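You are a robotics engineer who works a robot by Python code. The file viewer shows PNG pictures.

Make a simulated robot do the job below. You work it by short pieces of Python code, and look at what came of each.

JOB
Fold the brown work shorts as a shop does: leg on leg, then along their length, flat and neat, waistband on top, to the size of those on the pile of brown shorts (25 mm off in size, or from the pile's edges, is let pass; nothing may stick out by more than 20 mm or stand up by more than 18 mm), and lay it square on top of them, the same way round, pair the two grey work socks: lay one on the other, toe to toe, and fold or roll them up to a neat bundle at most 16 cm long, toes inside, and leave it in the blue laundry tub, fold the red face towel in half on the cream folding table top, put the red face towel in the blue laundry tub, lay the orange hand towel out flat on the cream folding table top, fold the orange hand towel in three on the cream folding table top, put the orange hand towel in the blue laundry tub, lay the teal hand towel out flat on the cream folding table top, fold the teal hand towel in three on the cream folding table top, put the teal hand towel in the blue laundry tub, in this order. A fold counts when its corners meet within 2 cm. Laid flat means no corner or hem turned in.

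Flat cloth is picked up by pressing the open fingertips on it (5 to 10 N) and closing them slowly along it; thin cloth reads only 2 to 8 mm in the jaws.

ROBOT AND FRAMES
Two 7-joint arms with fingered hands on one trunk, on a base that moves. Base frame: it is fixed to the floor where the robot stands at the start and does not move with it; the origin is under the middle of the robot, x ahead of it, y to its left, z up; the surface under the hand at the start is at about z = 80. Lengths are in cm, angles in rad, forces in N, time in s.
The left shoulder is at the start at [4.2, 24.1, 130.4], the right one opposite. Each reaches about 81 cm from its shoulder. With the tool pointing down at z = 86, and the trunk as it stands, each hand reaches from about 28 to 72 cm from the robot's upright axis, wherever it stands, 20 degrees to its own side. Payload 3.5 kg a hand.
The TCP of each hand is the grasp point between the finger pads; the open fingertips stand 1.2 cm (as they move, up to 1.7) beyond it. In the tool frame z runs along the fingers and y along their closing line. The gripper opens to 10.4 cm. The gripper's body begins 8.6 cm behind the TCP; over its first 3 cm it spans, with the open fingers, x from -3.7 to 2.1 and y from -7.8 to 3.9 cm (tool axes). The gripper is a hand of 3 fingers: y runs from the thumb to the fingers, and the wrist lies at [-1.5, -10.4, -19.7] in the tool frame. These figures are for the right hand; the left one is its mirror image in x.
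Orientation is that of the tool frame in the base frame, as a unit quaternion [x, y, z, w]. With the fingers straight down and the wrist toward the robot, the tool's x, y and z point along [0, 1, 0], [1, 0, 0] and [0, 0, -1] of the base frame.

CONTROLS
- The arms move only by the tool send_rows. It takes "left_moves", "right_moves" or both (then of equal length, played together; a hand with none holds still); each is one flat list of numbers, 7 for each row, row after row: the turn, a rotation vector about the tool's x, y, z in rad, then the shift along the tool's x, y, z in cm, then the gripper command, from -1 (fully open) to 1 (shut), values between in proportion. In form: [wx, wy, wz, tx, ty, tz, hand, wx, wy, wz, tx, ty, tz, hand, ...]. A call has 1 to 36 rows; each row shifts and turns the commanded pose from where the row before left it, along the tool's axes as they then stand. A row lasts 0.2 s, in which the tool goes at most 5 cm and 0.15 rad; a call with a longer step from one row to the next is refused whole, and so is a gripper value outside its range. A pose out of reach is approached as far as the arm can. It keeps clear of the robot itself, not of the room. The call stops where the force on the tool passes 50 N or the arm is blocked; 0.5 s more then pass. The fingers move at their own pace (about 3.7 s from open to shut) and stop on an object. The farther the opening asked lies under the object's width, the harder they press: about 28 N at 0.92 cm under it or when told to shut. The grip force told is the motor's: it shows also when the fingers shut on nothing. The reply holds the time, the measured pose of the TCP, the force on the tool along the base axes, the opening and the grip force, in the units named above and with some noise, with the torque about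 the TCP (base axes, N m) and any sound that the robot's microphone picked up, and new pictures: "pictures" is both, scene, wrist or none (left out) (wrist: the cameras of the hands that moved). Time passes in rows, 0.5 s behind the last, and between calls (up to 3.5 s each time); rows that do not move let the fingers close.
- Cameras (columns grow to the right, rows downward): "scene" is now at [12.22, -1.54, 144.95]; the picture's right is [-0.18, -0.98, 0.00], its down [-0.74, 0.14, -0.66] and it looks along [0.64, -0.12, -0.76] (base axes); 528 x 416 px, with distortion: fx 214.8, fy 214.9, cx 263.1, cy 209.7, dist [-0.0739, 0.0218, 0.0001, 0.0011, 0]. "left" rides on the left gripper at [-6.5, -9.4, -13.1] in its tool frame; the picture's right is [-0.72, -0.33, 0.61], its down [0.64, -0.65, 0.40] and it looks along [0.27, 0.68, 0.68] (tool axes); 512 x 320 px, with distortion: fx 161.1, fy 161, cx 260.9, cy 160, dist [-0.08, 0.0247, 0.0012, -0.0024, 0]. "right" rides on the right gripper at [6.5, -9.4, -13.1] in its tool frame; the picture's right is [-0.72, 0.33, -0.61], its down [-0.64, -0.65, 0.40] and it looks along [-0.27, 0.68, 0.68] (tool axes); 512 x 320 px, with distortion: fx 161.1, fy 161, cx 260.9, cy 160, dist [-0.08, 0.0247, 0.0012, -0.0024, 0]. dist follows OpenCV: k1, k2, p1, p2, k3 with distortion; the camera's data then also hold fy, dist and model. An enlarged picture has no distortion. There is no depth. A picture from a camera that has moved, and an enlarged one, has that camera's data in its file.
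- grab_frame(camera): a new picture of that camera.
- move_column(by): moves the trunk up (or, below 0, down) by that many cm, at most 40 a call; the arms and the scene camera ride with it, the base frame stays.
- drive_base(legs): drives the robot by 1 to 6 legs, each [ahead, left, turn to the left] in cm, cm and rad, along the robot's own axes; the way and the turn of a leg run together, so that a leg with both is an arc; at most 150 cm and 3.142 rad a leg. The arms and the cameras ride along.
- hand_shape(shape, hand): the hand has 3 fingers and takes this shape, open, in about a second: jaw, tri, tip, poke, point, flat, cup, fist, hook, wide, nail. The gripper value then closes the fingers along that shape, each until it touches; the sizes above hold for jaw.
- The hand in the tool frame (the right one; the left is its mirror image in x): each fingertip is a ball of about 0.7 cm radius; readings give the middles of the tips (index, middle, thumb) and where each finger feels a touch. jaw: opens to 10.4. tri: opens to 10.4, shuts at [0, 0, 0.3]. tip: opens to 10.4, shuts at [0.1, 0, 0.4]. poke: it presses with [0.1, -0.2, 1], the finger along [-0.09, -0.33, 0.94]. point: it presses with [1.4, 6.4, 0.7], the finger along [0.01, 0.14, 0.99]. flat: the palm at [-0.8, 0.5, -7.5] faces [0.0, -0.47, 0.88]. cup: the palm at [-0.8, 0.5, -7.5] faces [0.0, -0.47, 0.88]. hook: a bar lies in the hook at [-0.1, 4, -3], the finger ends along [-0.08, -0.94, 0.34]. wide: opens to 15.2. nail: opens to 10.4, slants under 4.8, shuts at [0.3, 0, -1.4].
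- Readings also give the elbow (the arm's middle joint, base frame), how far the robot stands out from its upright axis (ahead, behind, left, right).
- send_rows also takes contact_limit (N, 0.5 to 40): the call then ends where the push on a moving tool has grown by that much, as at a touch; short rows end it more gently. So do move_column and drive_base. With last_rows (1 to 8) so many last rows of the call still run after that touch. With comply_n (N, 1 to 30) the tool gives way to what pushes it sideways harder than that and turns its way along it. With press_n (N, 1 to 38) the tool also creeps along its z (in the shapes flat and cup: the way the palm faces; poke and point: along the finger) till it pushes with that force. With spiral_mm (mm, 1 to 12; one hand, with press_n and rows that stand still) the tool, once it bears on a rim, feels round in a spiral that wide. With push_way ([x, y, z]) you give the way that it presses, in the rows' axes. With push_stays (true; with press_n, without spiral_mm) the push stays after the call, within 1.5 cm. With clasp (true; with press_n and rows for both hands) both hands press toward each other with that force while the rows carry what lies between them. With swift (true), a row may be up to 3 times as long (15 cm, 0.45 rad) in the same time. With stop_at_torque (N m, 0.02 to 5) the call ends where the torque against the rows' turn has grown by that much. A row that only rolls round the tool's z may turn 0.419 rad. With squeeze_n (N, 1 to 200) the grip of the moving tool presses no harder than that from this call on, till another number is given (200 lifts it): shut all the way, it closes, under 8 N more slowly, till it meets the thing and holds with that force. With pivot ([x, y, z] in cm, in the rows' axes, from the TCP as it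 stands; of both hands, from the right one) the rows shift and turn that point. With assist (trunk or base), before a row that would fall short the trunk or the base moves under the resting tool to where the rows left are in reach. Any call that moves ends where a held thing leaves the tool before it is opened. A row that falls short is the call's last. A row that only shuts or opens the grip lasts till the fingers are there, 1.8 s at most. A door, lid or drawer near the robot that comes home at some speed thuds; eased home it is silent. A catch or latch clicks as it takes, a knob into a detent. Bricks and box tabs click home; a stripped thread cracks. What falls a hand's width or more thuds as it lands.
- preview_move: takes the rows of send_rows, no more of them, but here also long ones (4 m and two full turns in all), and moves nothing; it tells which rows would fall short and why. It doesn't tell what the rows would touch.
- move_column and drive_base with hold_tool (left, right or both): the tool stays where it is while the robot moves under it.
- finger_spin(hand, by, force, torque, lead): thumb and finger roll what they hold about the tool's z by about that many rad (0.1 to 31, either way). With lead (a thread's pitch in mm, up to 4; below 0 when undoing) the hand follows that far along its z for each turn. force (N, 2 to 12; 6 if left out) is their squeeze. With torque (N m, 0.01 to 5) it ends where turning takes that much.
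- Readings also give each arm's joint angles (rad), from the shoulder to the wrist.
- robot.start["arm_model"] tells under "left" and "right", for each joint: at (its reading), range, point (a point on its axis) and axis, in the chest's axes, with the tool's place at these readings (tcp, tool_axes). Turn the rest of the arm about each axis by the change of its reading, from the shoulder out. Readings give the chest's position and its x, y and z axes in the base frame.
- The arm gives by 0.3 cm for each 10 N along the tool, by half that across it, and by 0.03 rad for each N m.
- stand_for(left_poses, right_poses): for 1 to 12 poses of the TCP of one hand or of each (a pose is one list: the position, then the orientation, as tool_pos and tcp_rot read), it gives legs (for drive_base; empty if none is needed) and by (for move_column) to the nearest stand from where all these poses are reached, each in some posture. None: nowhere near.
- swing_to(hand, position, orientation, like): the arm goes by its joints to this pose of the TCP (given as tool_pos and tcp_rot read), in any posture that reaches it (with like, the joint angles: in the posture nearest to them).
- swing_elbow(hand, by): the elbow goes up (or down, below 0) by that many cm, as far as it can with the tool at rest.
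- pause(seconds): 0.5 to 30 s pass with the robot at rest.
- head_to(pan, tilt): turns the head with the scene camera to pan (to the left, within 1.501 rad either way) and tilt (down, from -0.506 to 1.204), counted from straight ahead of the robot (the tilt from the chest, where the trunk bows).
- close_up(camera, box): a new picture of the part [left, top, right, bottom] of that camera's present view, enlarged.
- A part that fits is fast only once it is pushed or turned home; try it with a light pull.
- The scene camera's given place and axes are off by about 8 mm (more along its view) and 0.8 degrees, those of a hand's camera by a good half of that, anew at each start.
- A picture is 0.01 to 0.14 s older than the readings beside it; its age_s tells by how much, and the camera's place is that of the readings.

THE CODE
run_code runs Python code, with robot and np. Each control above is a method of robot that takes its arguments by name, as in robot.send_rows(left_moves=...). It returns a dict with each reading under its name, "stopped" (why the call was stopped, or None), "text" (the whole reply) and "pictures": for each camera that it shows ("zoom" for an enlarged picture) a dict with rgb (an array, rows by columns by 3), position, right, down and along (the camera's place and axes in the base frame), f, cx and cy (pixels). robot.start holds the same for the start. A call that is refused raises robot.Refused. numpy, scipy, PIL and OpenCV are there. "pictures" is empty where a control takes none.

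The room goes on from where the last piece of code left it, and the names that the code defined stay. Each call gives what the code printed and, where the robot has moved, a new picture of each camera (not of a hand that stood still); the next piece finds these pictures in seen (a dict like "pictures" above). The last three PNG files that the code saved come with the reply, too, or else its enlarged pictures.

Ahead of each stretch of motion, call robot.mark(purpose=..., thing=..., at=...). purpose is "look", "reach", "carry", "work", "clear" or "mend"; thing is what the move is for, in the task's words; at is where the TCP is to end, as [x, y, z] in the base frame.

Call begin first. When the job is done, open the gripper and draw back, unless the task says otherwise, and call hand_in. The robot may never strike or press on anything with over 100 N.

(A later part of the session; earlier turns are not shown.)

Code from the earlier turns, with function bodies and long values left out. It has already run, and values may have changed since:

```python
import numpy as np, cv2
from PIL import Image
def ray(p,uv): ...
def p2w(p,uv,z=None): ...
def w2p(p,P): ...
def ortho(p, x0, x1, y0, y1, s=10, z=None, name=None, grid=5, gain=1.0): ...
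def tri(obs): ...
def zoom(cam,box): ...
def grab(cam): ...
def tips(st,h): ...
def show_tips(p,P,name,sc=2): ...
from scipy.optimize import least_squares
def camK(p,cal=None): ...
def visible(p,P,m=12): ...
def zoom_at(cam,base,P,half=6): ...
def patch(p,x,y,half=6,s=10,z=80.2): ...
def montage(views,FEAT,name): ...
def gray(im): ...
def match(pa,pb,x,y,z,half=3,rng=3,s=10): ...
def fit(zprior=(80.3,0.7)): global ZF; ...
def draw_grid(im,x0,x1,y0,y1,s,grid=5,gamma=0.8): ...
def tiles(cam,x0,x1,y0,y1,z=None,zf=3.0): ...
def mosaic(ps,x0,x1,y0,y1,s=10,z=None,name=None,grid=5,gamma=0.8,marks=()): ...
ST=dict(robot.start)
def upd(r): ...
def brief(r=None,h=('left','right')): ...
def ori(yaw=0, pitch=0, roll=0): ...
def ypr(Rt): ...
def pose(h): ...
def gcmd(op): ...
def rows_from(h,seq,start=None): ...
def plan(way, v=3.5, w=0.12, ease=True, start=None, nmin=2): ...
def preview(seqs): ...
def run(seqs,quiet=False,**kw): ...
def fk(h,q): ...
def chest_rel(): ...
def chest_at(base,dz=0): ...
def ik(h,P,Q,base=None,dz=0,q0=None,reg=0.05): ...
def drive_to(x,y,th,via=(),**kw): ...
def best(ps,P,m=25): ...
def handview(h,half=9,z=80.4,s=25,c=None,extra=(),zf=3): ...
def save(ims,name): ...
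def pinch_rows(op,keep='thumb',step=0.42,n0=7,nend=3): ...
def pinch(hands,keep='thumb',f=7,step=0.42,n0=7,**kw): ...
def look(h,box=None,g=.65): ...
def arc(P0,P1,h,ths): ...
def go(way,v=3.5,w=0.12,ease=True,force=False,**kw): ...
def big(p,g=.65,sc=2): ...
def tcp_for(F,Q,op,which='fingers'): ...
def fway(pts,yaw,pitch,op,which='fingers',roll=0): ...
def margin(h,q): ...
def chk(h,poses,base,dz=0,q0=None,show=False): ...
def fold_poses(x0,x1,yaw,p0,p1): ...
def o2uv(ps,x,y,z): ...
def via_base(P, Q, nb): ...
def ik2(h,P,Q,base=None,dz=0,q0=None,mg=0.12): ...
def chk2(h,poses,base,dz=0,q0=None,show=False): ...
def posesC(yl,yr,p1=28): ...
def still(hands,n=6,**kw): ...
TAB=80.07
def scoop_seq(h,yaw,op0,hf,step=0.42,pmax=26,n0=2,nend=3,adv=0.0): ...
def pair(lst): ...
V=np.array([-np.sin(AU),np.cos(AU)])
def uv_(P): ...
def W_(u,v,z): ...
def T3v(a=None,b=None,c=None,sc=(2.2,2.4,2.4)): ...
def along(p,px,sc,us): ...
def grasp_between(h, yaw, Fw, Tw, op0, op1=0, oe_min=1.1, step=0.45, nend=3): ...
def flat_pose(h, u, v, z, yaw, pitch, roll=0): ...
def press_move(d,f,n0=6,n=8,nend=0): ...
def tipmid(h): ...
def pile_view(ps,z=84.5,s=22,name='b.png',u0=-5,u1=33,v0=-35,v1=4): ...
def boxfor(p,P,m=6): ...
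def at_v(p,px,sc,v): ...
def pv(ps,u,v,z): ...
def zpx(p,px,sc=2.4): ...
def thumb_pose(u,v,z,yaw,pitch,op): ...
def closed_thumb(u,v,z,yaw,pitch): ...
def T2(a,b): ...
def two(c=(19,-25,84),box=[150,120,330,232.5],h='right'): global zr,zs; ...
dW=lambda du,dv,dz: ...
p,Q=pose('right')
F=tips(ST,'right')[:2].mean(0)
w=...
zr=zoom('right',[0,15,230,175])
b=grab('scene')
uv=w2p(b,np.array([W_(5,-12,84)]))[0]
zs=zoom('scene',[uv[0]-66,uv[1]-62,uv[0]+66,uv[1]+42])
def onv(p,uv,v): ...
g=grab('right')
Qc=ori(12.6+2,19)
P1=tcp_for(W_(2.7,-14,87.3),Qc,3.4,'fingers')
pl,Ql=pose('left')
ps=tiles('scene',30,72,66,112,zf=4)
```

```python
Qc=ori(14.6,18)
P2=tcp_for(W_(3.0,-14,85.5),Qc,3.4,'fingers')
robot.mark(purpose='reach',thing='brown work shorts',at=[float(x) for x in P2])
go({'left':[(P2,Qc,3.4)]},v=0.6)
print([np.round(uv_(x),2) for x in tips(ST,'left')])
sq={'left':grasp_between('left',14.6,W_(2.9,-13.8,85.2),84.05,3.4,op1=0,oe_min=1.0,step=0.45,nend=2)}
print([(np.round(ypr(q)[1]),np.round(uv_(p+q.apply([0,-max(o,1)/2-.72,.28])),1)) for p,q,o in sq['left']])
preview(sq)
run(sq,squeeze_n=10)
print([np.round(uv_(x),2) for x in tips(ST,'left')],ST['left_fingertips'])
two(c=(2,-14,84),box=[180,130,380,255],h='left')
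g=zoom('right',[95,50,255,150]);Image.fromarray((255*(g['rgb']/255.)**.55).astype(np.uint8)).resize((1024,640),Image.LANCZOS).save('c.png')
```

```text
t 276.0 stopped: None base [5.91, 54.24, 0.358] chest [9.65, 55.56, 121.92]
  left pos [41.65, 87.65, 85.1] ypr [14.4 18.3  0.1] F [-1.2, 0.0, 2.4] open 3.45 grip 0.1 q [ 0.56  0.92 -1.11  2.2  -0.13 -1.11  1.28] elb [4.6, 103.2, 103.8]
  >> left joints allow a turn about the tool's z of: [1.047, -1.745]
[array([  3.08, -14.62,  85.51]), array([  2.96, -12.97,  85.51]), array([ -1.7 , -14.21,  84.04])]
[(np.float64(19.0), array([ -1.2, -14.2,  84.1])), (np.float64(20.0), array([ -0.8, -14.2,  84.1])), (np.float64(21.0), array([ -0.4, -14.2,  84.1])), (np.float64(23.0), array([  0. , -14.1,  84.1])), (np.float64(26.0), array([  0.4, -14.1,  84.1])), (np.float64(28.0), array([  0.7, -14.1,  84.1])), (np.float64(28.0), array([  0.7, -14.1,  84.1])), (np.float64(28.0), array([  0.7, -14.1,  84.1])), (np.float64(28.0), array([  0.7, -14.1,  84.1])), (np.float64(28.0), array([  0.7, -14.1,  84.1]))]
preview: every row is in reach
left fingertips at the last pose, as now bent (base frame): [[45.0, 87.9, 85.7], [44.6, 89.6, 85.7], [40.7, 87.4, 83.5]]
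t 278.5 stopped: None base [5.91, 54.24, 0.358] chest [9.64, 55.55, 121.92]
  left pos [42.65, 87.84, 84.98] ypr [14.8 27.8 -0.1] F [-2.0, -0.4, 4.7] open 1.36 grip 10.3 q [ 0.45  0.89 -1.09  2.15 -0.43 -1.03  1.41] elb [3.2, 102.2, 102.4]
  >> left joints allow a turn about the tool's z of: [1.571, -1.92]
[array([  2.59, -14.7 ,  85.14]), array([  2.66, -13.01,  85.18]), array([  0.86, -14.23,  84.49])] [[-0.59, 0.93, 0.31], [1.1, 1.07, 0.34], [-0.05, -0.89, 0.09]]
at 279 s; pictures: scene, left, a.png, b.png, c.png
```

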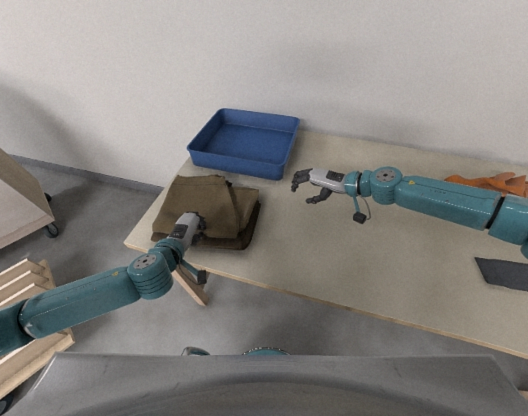

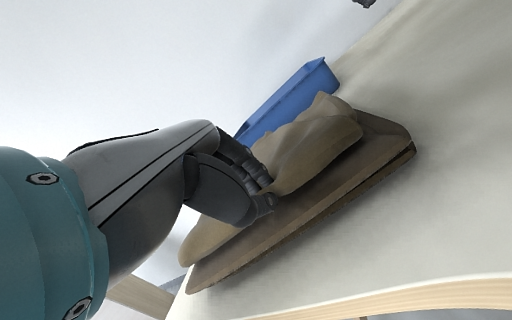

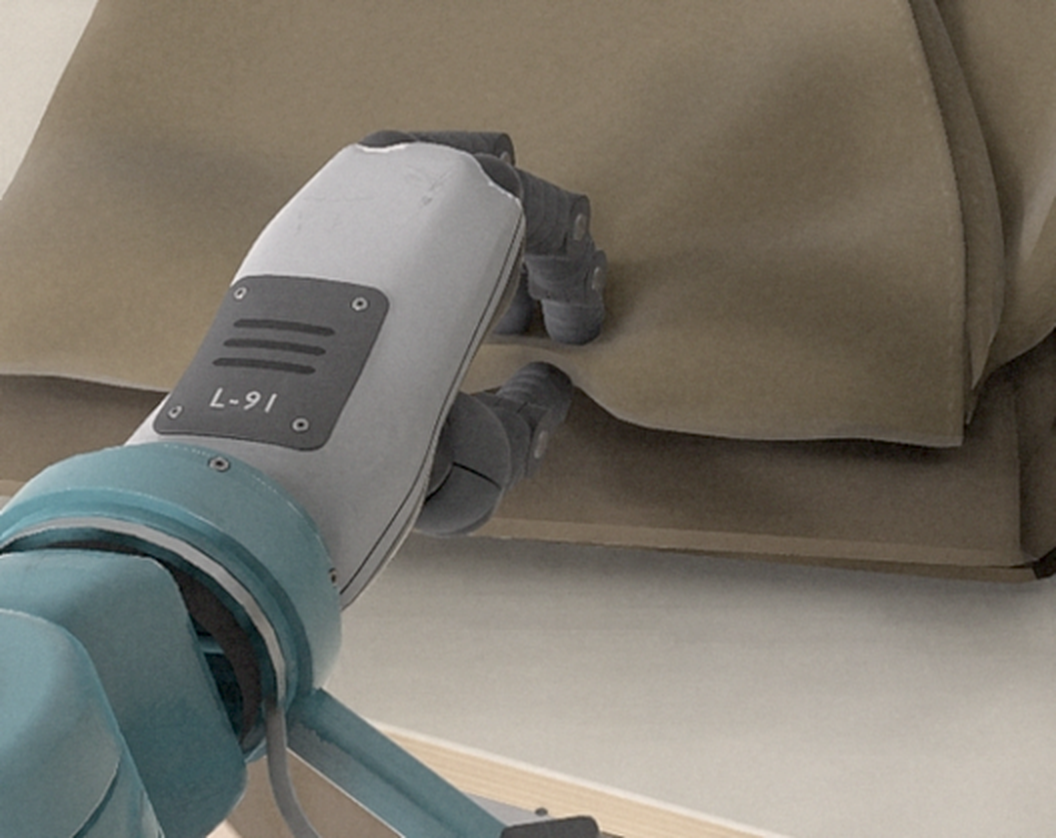

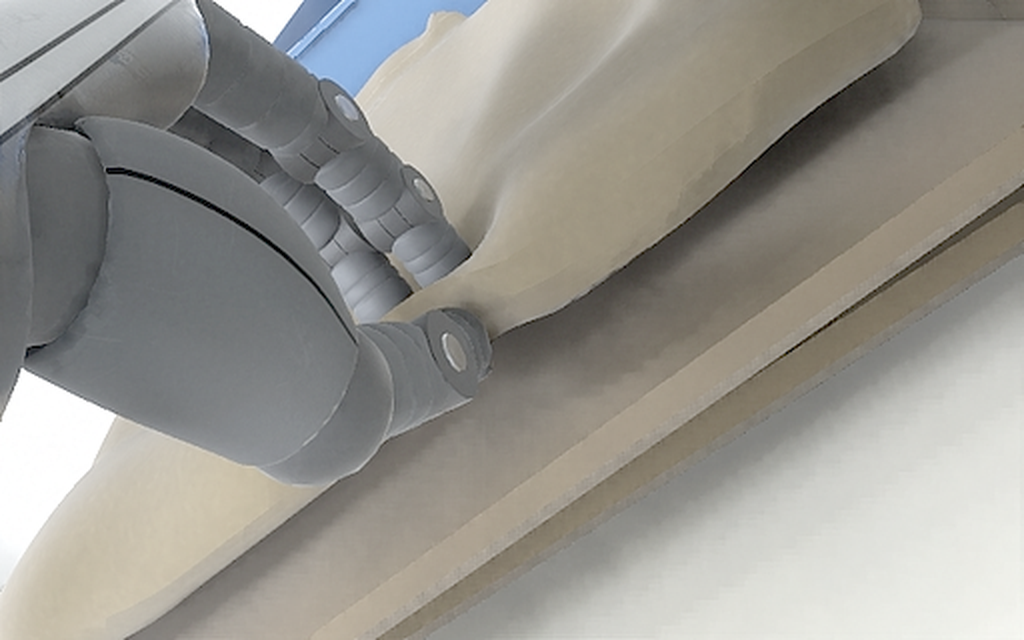

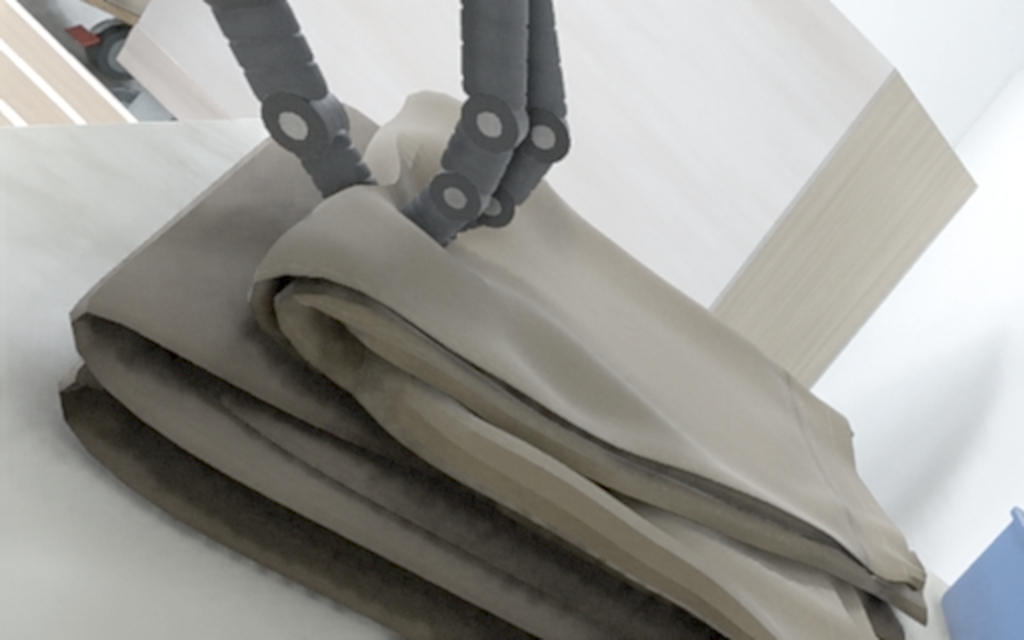

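```python
p,Q=pose('left')
robot.mark(purpose='work',thing='brown work shorts',at=[float(x) for x in p+dW(-3.7,0,0.3)])
go({'left':[(p+dW(-0.4,0,0.35),ori(14.6,32),0),(p+dW(-2.5,0,0.3),ori(14.6,42),0)]},v=0.55,w=0.06)
print([np.round(uv_(x),2) for x in tips(ST,'left')],ST['left_fingertips'])
ps=tiles('scene',30,72,66,112,zf=4)
pile_view(ps,z=84,name='a.png')
g=zoom('right',[95,50,255,180]);Image.fromarray((255*(g['rgb']/255.)**.55).astype(np.uint8)).resize((1024,832),Image.LANCZOS).save('c.png')
```

```text
t 280.5 stopped: None base [5.91, 54.24, 0.358] chest [9.69, 55.57, 121.88]
  left pos [40.28, 87.43, 85.15] ypr [14.9 41.9 -0.2] F [0.1, 0.8, 3.1] open 1.24 grip 9.5 q [ 0.27  0.9  -1.1   2.12 -0.96 -1.    1.71] elb [-0.5, 101.1, 101.4]
  >> left joints allow a turn about the tool's z of: [1.92, -2.269]
[array([  0.07, -14.61,  85.57]), array([  0.22, -13.03,  85.68]), array([ -1.4 , -14.11,  84.49])] [[-0.61, 0.91, 0.26], [0.96, 1.14, 0.31], [-0.05, -0.89, 0.09]]
at 281 s; pictures: scene, left, a.png, c.png
```

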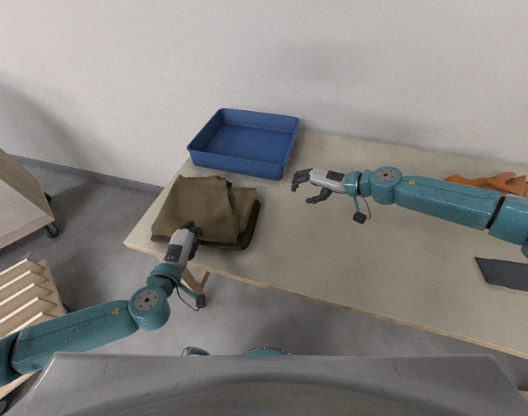

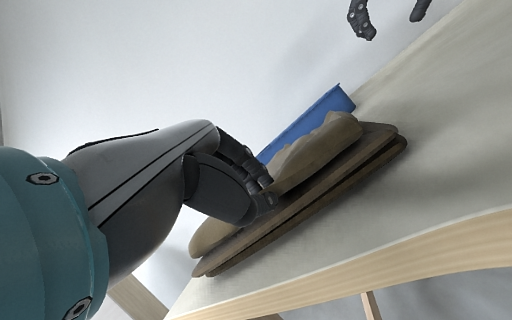

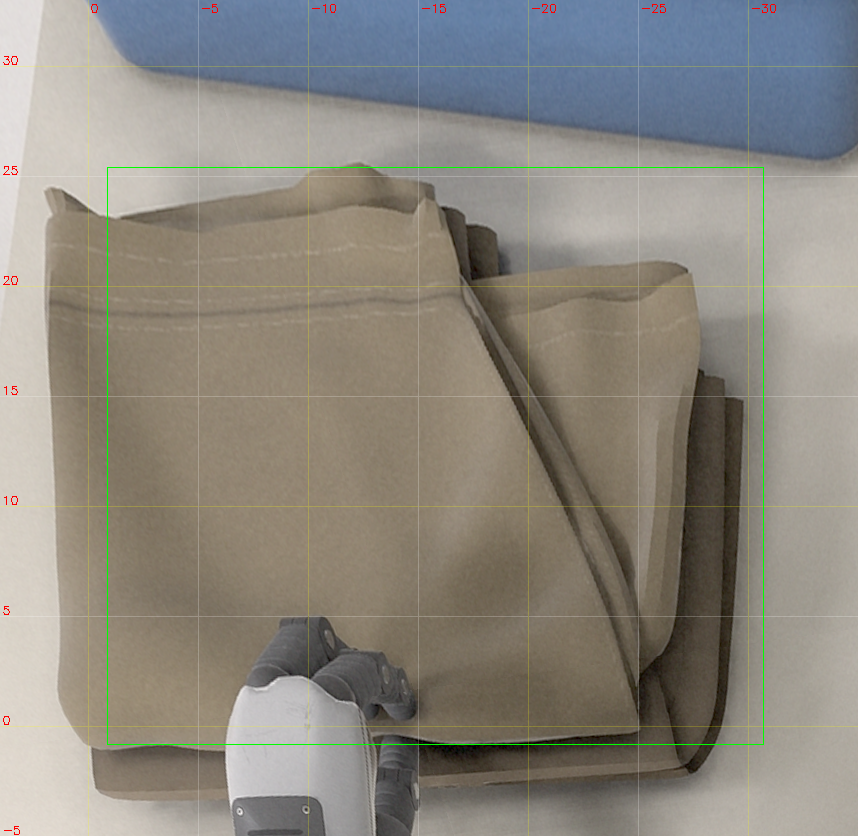

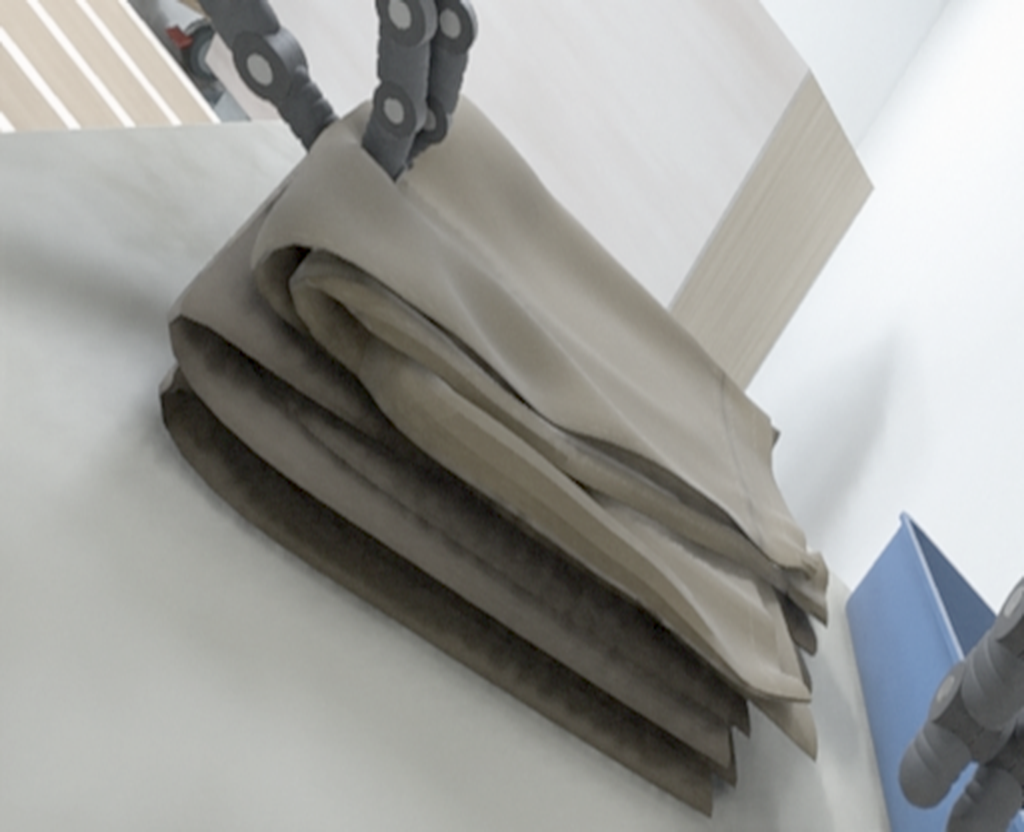

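```python
p,Q=pose('left')
go({'left':[(p+dW(-1.4,0,0.05),Q,0)]},v=0.45,w=0.06)
print([np.round(uv_(x),2) for x in tips(ST,'left')],ST['left_fingertips'])
ps=tiles('scene',30,72,66,112,zf=4)
pile_view(ps,z=84,name='a.png')
g=zoom('right',[95,50,255,180]);Image.fromarray((255*(g['rgb']/255.)**.55).astype(np.uint8)).resize((1024,832),Image.LANCZOS).save('c.png')
```

```text
t 282.2 stopped: None base [5.91, 54.24, 0.358] chest [9.69, 55.57, 121.88]
  left pos [38.95, 87.13, 85.25] ypr [14.8 41.8 -0.1] F [-0.1, 0.1, 2.6] open 1.24 grip 10.2 q [ 0.23  0.92 -1.11  2.15 -0.99 -1.02  1.72] elb [-1.3, 101.2, 101.7]
  >> left joints allow a turn about the tool's z of: [1.92, -2.269]
[array([ -1.29, -14.61,  85.66]), array([ -1.14, -13.04,  85.78]), array([ -2.77, -14.11,  84.59])] [[-0.61, 0.91, 0.26], [0.96, 1.14, 0.31], [-0.05, -0.89, 0.09]]
at 282 s; pictures: scene, left, a.png, c.png
```

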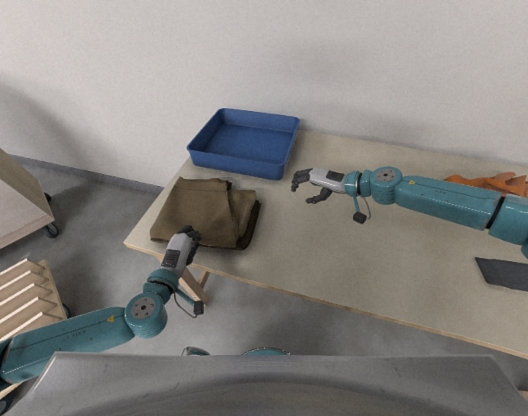

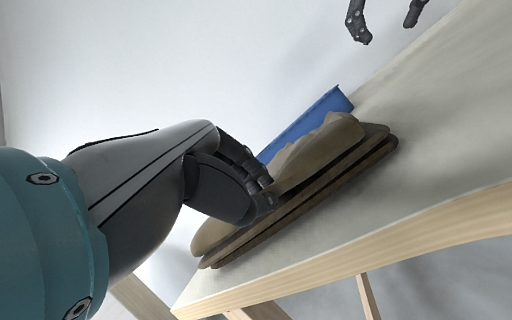

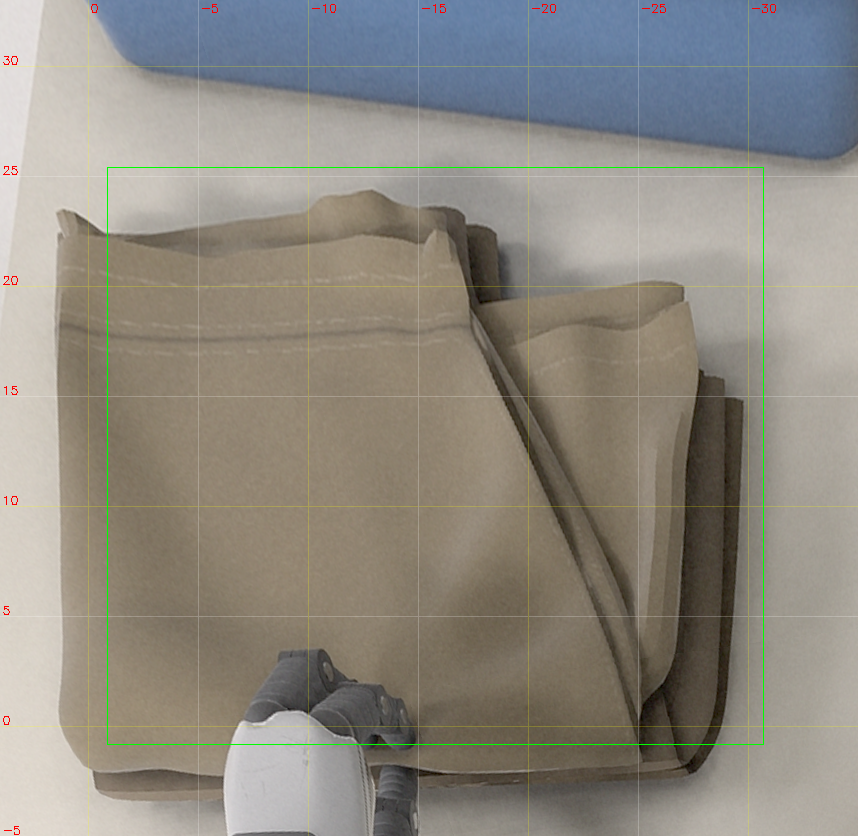

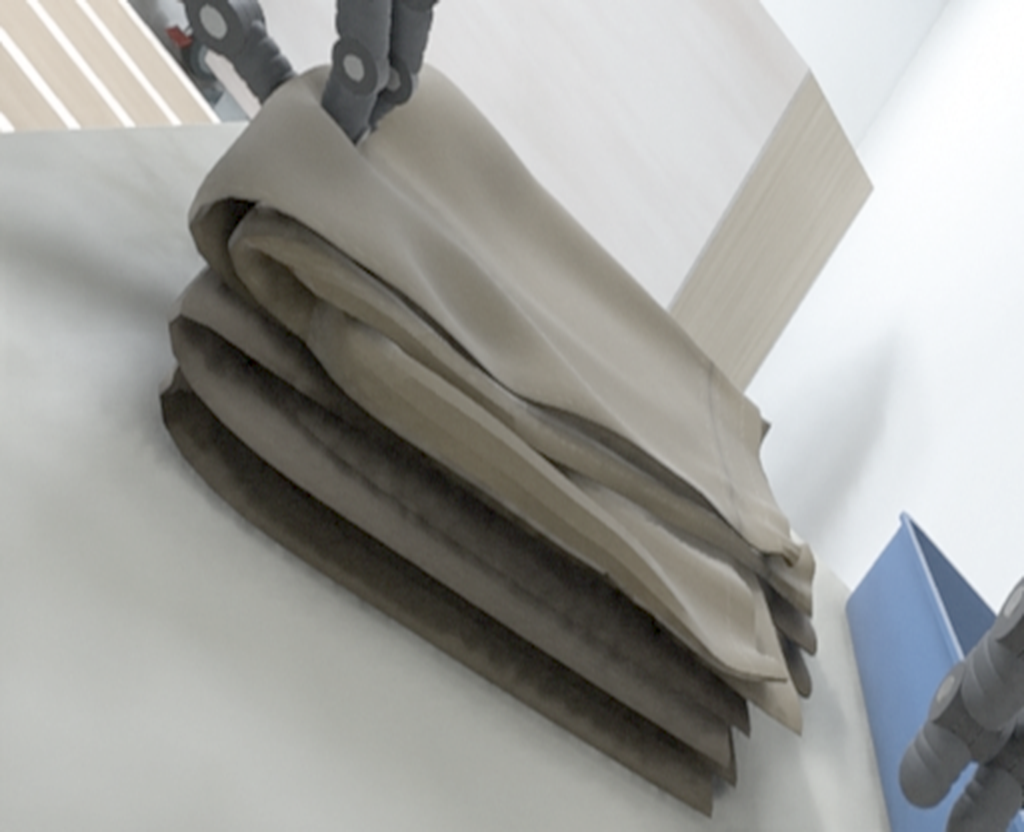

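```python
p,Q=pose('left');T=tips(ST,'left')[2]
w=[(tcp_for(T+dW(-0.1,0,-0.7),Q,2.2,'thumb'),Q,2.2),(tcp_for(T+dW(-2.5,0,-0.8),Q,3.6,'thumb'),Q,3.6),(p+dW(-3.5,0,3.5),ori(14,36),4.5),(p+dW(3,-3,11),ori(10,20),5.0)]
robot.mark(purpose='clear',thing='brown work shorts',at=[float(x) for x in w[-1][0]])
go({'left':w},v=2.2)
ps=tiles('scene',30,72,66,112,zf=4)
pile_view(ps,z=84,name='a.png')
g=zoom('right',[95,50,255,180]);Image.fromarray((255*(g['rgb']/255.)**.55).astype(np.uint8)).resize((1024,832),Image.LANCZOS).save('c.png')
g=grab('left');Image.fromarray((255*(g['rgb']/255.)**.7).astype(np.uint8)).resize((1024,640),Image.LANCZOS).save('b.png')
```

```text
PREVIEW: left hand would fall short: row 12 (row 12: joint 4 at its end (1 is at the shoulder); short by 2.0 cm and 0.052 rad; another posture of the arm reaches the last pose; with assist the robot looks for a place from which the rows are in reach)
left fingertips at the last pose, as now bent (base frame): [[43.4, 84.4, 96.3], [43.3, 86.0, 96.4], [41.6, 84.5, 95.9]]
Traceback (most recent call last):
  File "code110", line 4, in <module>
    go({'left':w},v=2.2)
    ~~^^^^^^^^^^^^^^^^^^
  File "code23", line 10, in go
    if not force: raise RuntimeError('not run')
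                  ^^^^^^^^^^^^^^^^^^^^^^^^^^^^^
RuntimeError: not run
at 282 s; pictures: scene
```

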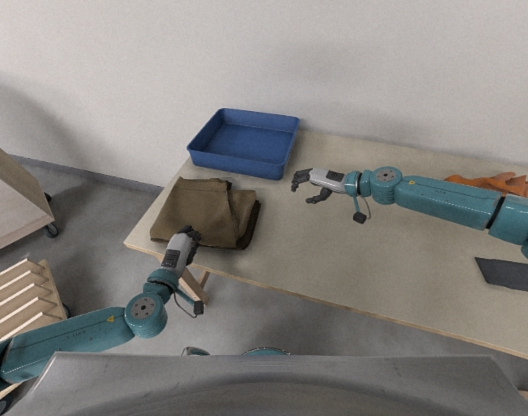

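```python
w[-1]=(p+dW(6,-5,7.5),ori(10,30),5.0)
w[-2]=(p+dW(-3.2,0,3.0),ori(14,41),4.5)
robot.mark(purpose='clear',thing='brown work shorts',at=[float(x) for x in w[-1][0]])
go({'left':w},v=2.2)
ps=tiles('scene',30,72,66,112,zf=4)
pile_view(ps,z=84,name='a.png')
g=zoom('right',[95,50,255,180]);Image.fromarray((255*(g['rgb']/255.)**.55).astype(np.uint8)).resize((1024,832),Image.LANCZOS).save('c.png')
g=grab('left');Image.fromarray((255*(g['rgb']/255.)**.7).astype(np.uint8)).resize((1024,640),Image.LANCZOS).save('b.png')
```

```text
t 286.5 stopped: None base [5.91, 54.24, 0.358] chest [9.67, 55.56, 121.9]
  left pos [45.8, 83.47, 92.77] ypr [10.2 29.9 -0.2] F [-1.1, -0.2, 2.4] open 4.8 grip 0.0 q [ 0.59  0.8  -1.04  2.29 -0.24 -1.16  1.18] elb [7.3, 101.4, 101.9]
  >> left joints allow a turn about the tool's z of: [1.396, -1.571]
at 287 s; pictures: scene, left, a.png, c.png, b.png
```

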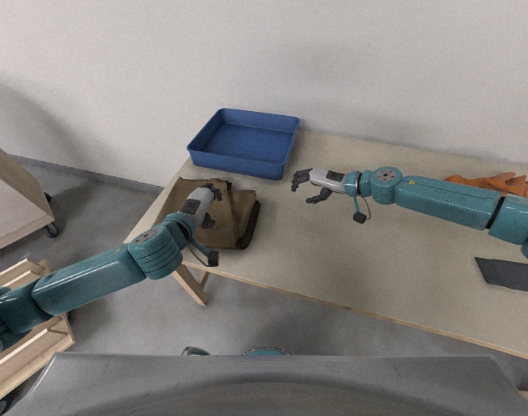

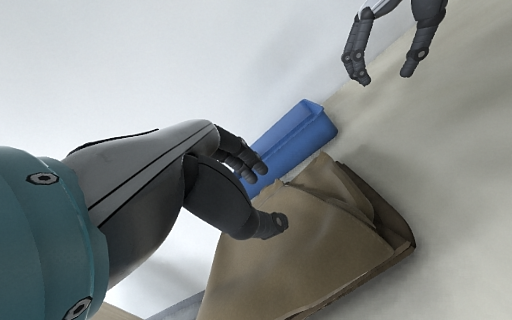

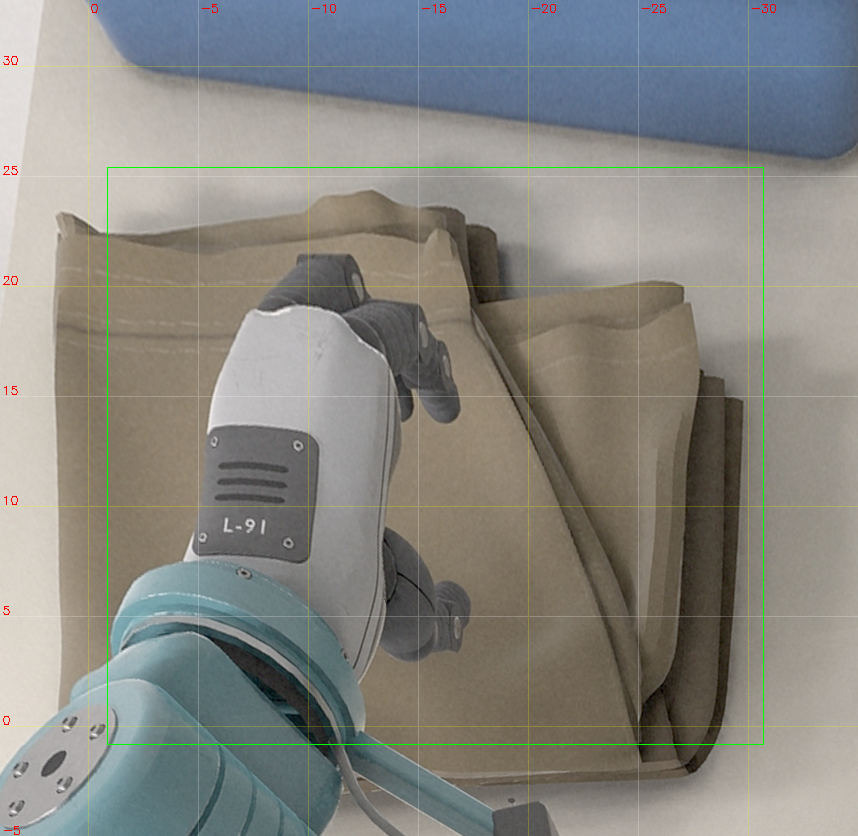

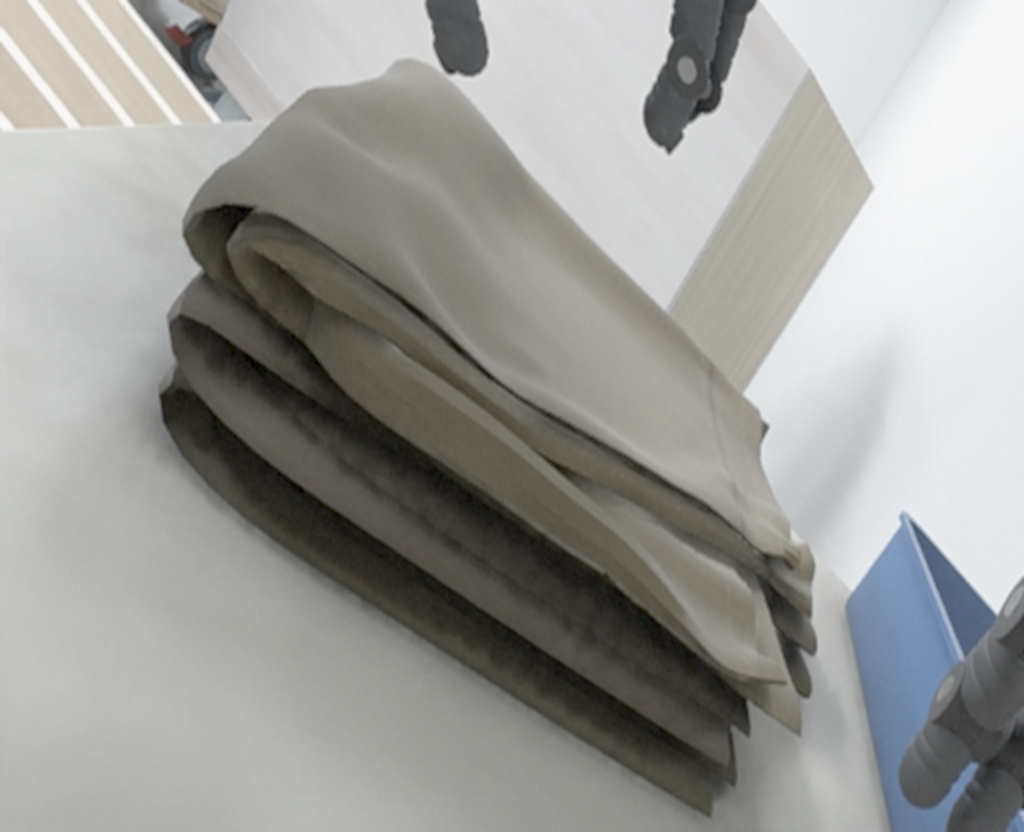

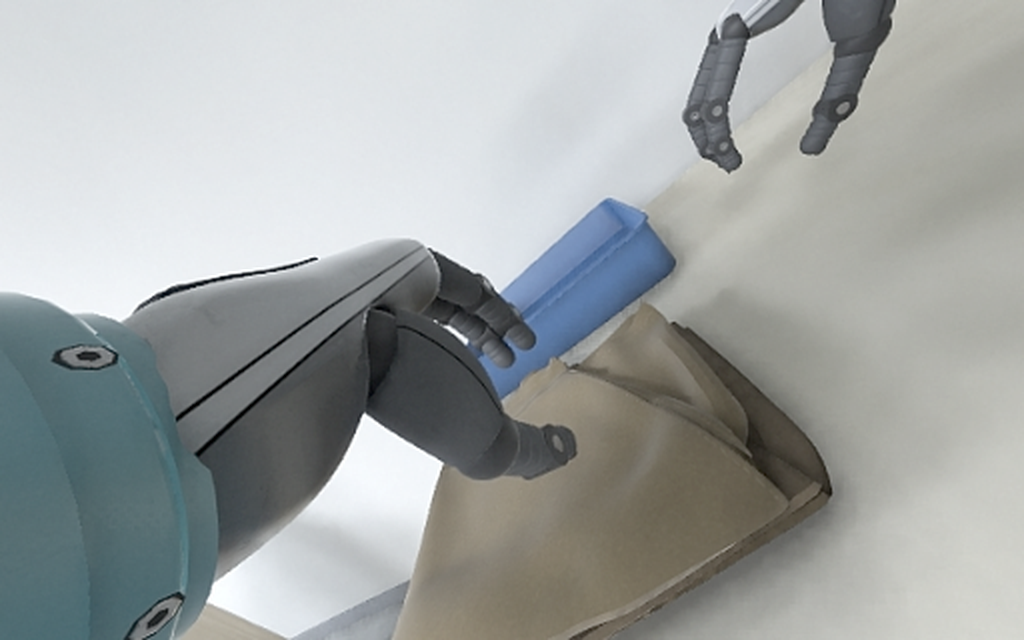

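```python
g=zoom('right',[95,50,255,180]);h_,w_=g['rgb'].shape[:2];print(h_,w_,uv_(g['position']))
sc=np.array([w_/1024,h_/832])
for name,px in (('peak',(410,60)),('peak2',(440,72)),('mid',(540,180)),('flat',(650,292)),('waist',(750,402)),('pinch',(312,91)),('right end top',(250,207))):
    print(name,[onv(g,np.array(px)*sc,v).tolist() for v in ((0.5,-1.5,-4) if name not in('pinch','right end top') else (-10,-14,-25))])
```

```text
320 512 [  3.78 -53.09  96.28]
peak [[-1.9, 0.5, 85.1], [-1.7, -1.5, 85.6], [-1.4, -4.0, 86.1]]
peak2 [[-0.7, 0.5, 85.8], [-0.6, -1.5, 86.2], [-0.3, -4.0, 86.6]]
mid [[4.9, 0.5, 85.6], [4.8, -1.5, 86.0], [4.8, -4.0, 86.5]]
flat [[12.0, 0.5, 85.7], [11.7, -1.5, 86.1], [11.3, -4.0, 86.6]]
waist [[20.2, 0.5, 85.5], [19.6, -1.5, 85.9], [18.8, -4.0, 86.4]]
pinch [[-2.9, -10.0, 83.9], [-2.3, -14.0, 85.1], [-0.5, -25.0, 88.2]]
right end top [[-3.2, -10.0, 79.1], [-2.5, -14.0, 80.7], [-0.7, -25.0, 85.1]]
at 287 s; pictures: 809_zoom.png
```

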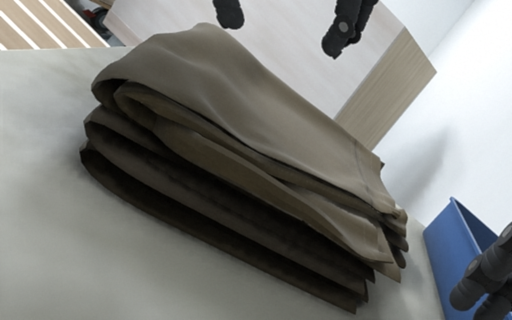

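```python
robot.mark(purpose='reach',thing='grey work socks',at=[66,-22,90])
drive_to(19,-6,0.0)
print(ST['head pan, tilt'],ST['stands out'])
ps=tiles('scene',42,100,-36,20,zf=4)
mosaic(ps,42,100,-36,20,s=16,z=80.4,name='a.png',gamma=.6);
```

```text
legs [[2.167, -61.938, -0.358]]
t 290.1 stopped: None base [18.78, -6.2, 0.004] chest [23.14, -6.35, 121.9]
  left pos [66.66, 7.4, 92.76] ypr [-9.9 30.  -0.3] F [-0.7, -0.1, 2.3] open 4.8 grip 0.0 q [ 0.59  0.8  -1.04  2.29 -0.24 -1.16  1.19] elb [36.6, 37.5, 101.9]
  right pos [75.18, -16.78, 89.66] ypr [59.7 30.1  0.1] F [-0.5, 0.8, 0.9] open 4.09 grip 0.1 q [ 1.24  0.79 -1.58  1.49 -0.56  0.27  1.73] elb [46.3, -49.8, 111.7]
[0.0, 0.901] [60.0, 24.0, 51.0, 50.0]
at 290 s; pictures: scene, right, left, a.png
```

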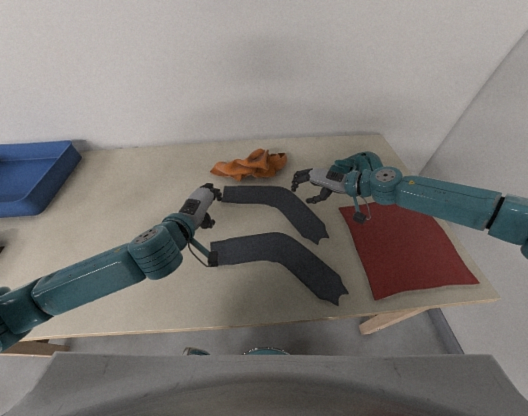

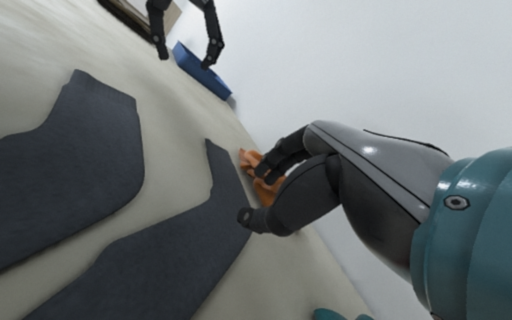

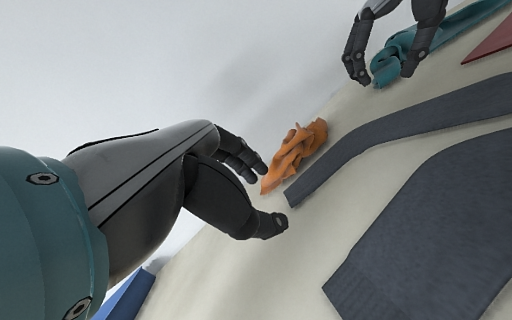

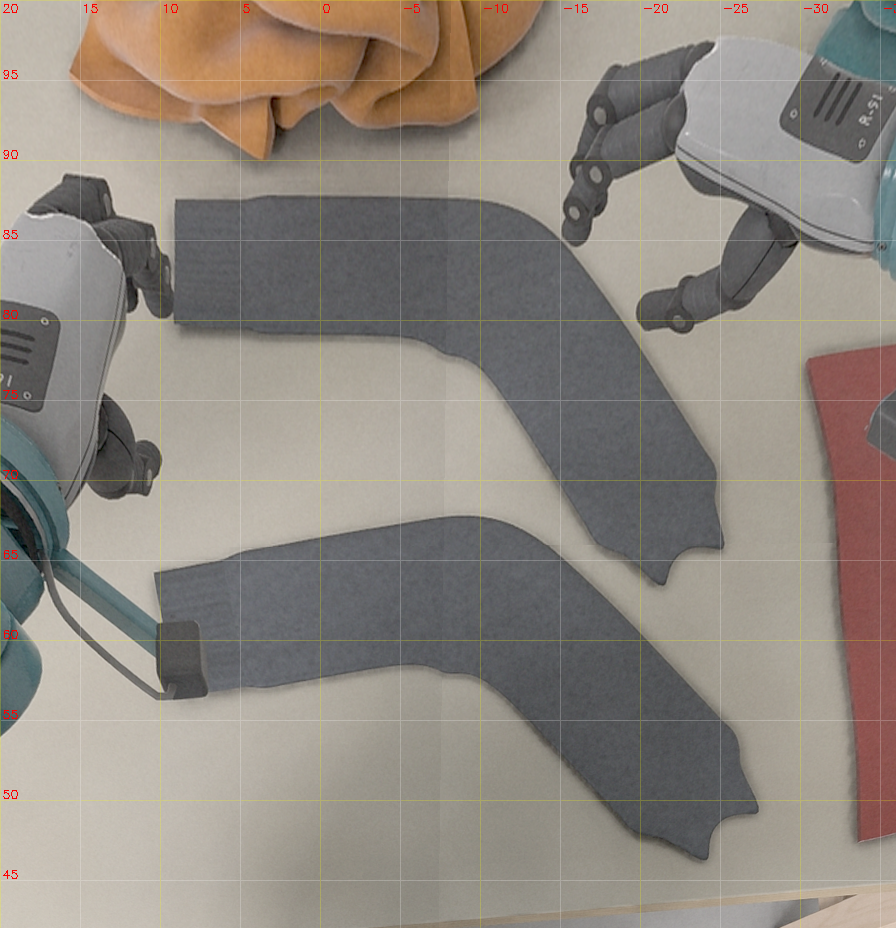

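```python
a=zoom('left',[310,240,400,296]);b=zoom('left',[270,160,340,204]);c=zoom('right',[50,55,160,124]);d=zoom('right',[180,125,260,175])
G=lambda p,g=.6:(255*(p['rgb']/255.)**g).astype(np.uint8)
Image.fromarray(np.vstack([np.hstack([G(a),G(b)]),np.hstack([G(c),G(d)])])).save('a.png')
ps=tiles('scene',42,100,-36,20,zf=4)
im=mosaic(ps,42,100,-36,20,s=16,z=80.4)
hsv=cv2.cvtColor(im,cv2.COLOR_RGB2HSV)
m=((im[...,2].astype(int)-im[...,0]>2)&(hsv[...,2]<90)&(hsv[...,1]<70)).astype(np.uint8)
m=cv2.morphologyEx(cv2.morphologyEx(m,cv2.MORPH_CLOSE,np.ones((5,5),np.uint8)),cv2.MORPH_OPEN,np.ones((5,5),np.uint8))
cs,_=cv2.findContours(m,cv2.RETR_EXTERNAL,cv2.CHAIN_APPROX_NONE);cs=sorted(cs,key=cv2.contourArea)[::-1][:2]
C=[np.c_[100-(c[:,0,1]+.5)/16,20-(c[:,0,0]+.5)/16] for c in cs];C.sort(key=lambda c:c[:,0].mean());SA,SB=C
from scipy.spatial import cKDTree
tr=cKDTree(SA)
def xf(P,t): c,s=np.cos(t[2]),np.sin(t[2]);return (np.array(P)[...,:2]-[75,-7])@np.array([[c,s],[-s,c]])+t[:2]
o=least_squares(lambda t:tr.query(xf(SB[::4],t))[0],[54.5,-8,.18],loss='soft_l1',f_scale=.2);TB=o.x;print(TB,np.degrees(TB[2]),np.median(o.fun))
v=draw_grid(im,42,100,-36,20,16,5,.6)
for P,col in((SA,(0,255,0)),(SB,(255,0,0)),(xf(SB,TB),(255,0,255))):
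    for X in P[::5]: cv2.circle(v,(int((20-X[1])*16),int((100-X[0])*16)),1,col,-1)
Image.fromarray(v).save('b.png')
```

```text
[55.38 -7.54  0.17] 9.494685924799573 0.26261119723860565
at 290 s; pictures: a.png, b.png
```

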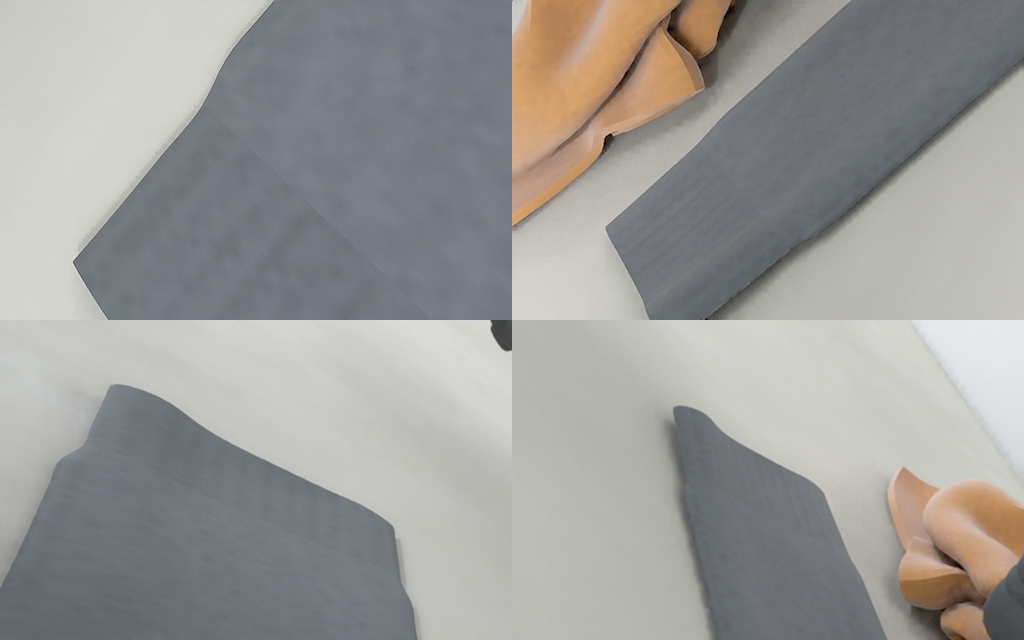

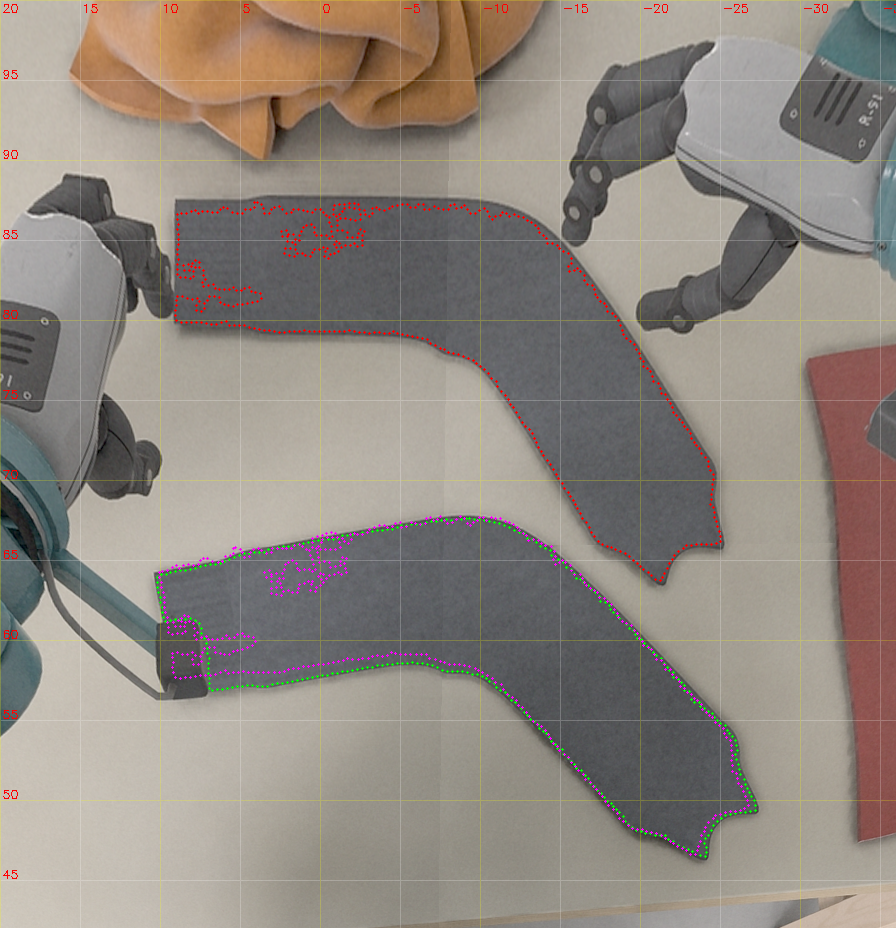

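```python
PB=np.array([(87.5,9.1),(79.8,9.1),(63.5,-21.4),(65.8,-25.2),(70.7,-24.7),(66.2,-17.3)]);PA=np.array([(64.2,10.4),(56.5,9.2),(46.3,-24.1),(49.3,-27.3),(54,-26),(48,-19.6)])
o=least_squares(lambda t:(xf(PB,t)-PA).ravel(),TB);TB=o.x;print(TB,np.degrees(TB[2]),o.fun.round(2))
dvec=lambda yaw:np.array([np.cos(np.radians(yaw)),np.sin(np.radians(yaw)),0])
def edge_pose(E,yaw,depth,op,t,dz=0,pitch=None,z0=None):
    z0=TAB if z0 is None else z0
    pt=np.degrees(np.arcsin((t+0.08)/(op+1.45))) if pitch is None else pitch
    Q=ori(yaw,pt);F=np.array([E[0],E[1],z0+0.7+t+dz])+depth*dvec(yaw)
    return (tcp_for(F,Q,op,'fingers'),Q,op)
EL,ER=(79.7,6.6),(65.6,-22.9)
wl=[edge_pose(EL,-5,2.8,3.4,.4,6,12),edge_pose(EL,-3,2.8,3.4,.4,1.6)]
wr=[edge_pose(ER,38,2.6,3.4,.3,5.5,12),edge_pose(ER,32,2.6,3.4,.3,1.6)]
robot.mark(purpose='reach',thing='grey work socks',at=[float(x) for x in wr[-1][0]])
go({'left':wl,'right':wr},v=3.2)
Image.fromarray(np.hstack([look('left',[215,160,335,235]),look('right',[190,160,310,235])])).save('a.png')
Image.fromarray(np.hstack([handview('left',7,80.4,30),handview('right',7,80.4,30)])).save('b.png')
```

```text
[54.86 -7.73  0.19] 10.855357455554664 [-0.1   0.03  0.04 -0.22 -0.02  0.06 -0.05 -0.04 -0.03  0.07  0.16  0.09]
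t 292.3 stopped: None base [18.78, -6.25, 0.004] chest [23.09, -6.44, 122.0]
  left pos [80.03, 6.51, 82.94] ypr [-3.2  5.7 -0. ] F [-0.2, 0.2, 1.0] open 3.17 grip 0.2 q [ 0.94  0.41 -1.07  1.4   0.32 -1.06  0.9 ] elb [47.0, 27.3, 103.3]
  right pos [65.71, -22.91, 82.81] ypr [31.8  4.5  0.1] F [-0.2, 0.2, 0.3] open 3.52 grip 0.0 q [ 1.77  0.72 -2.44  1.96  0.12 -0.54  1.72] elb [49.3, -48.8, 121.6]
  >> left joints allow a turn about the tool's z of: [1.571, -1.396] | right joints allow a turn about the tool's z of: [2.443, -5.76]
at 292 s; pictures: scene, right, left, a.png, b.png
```

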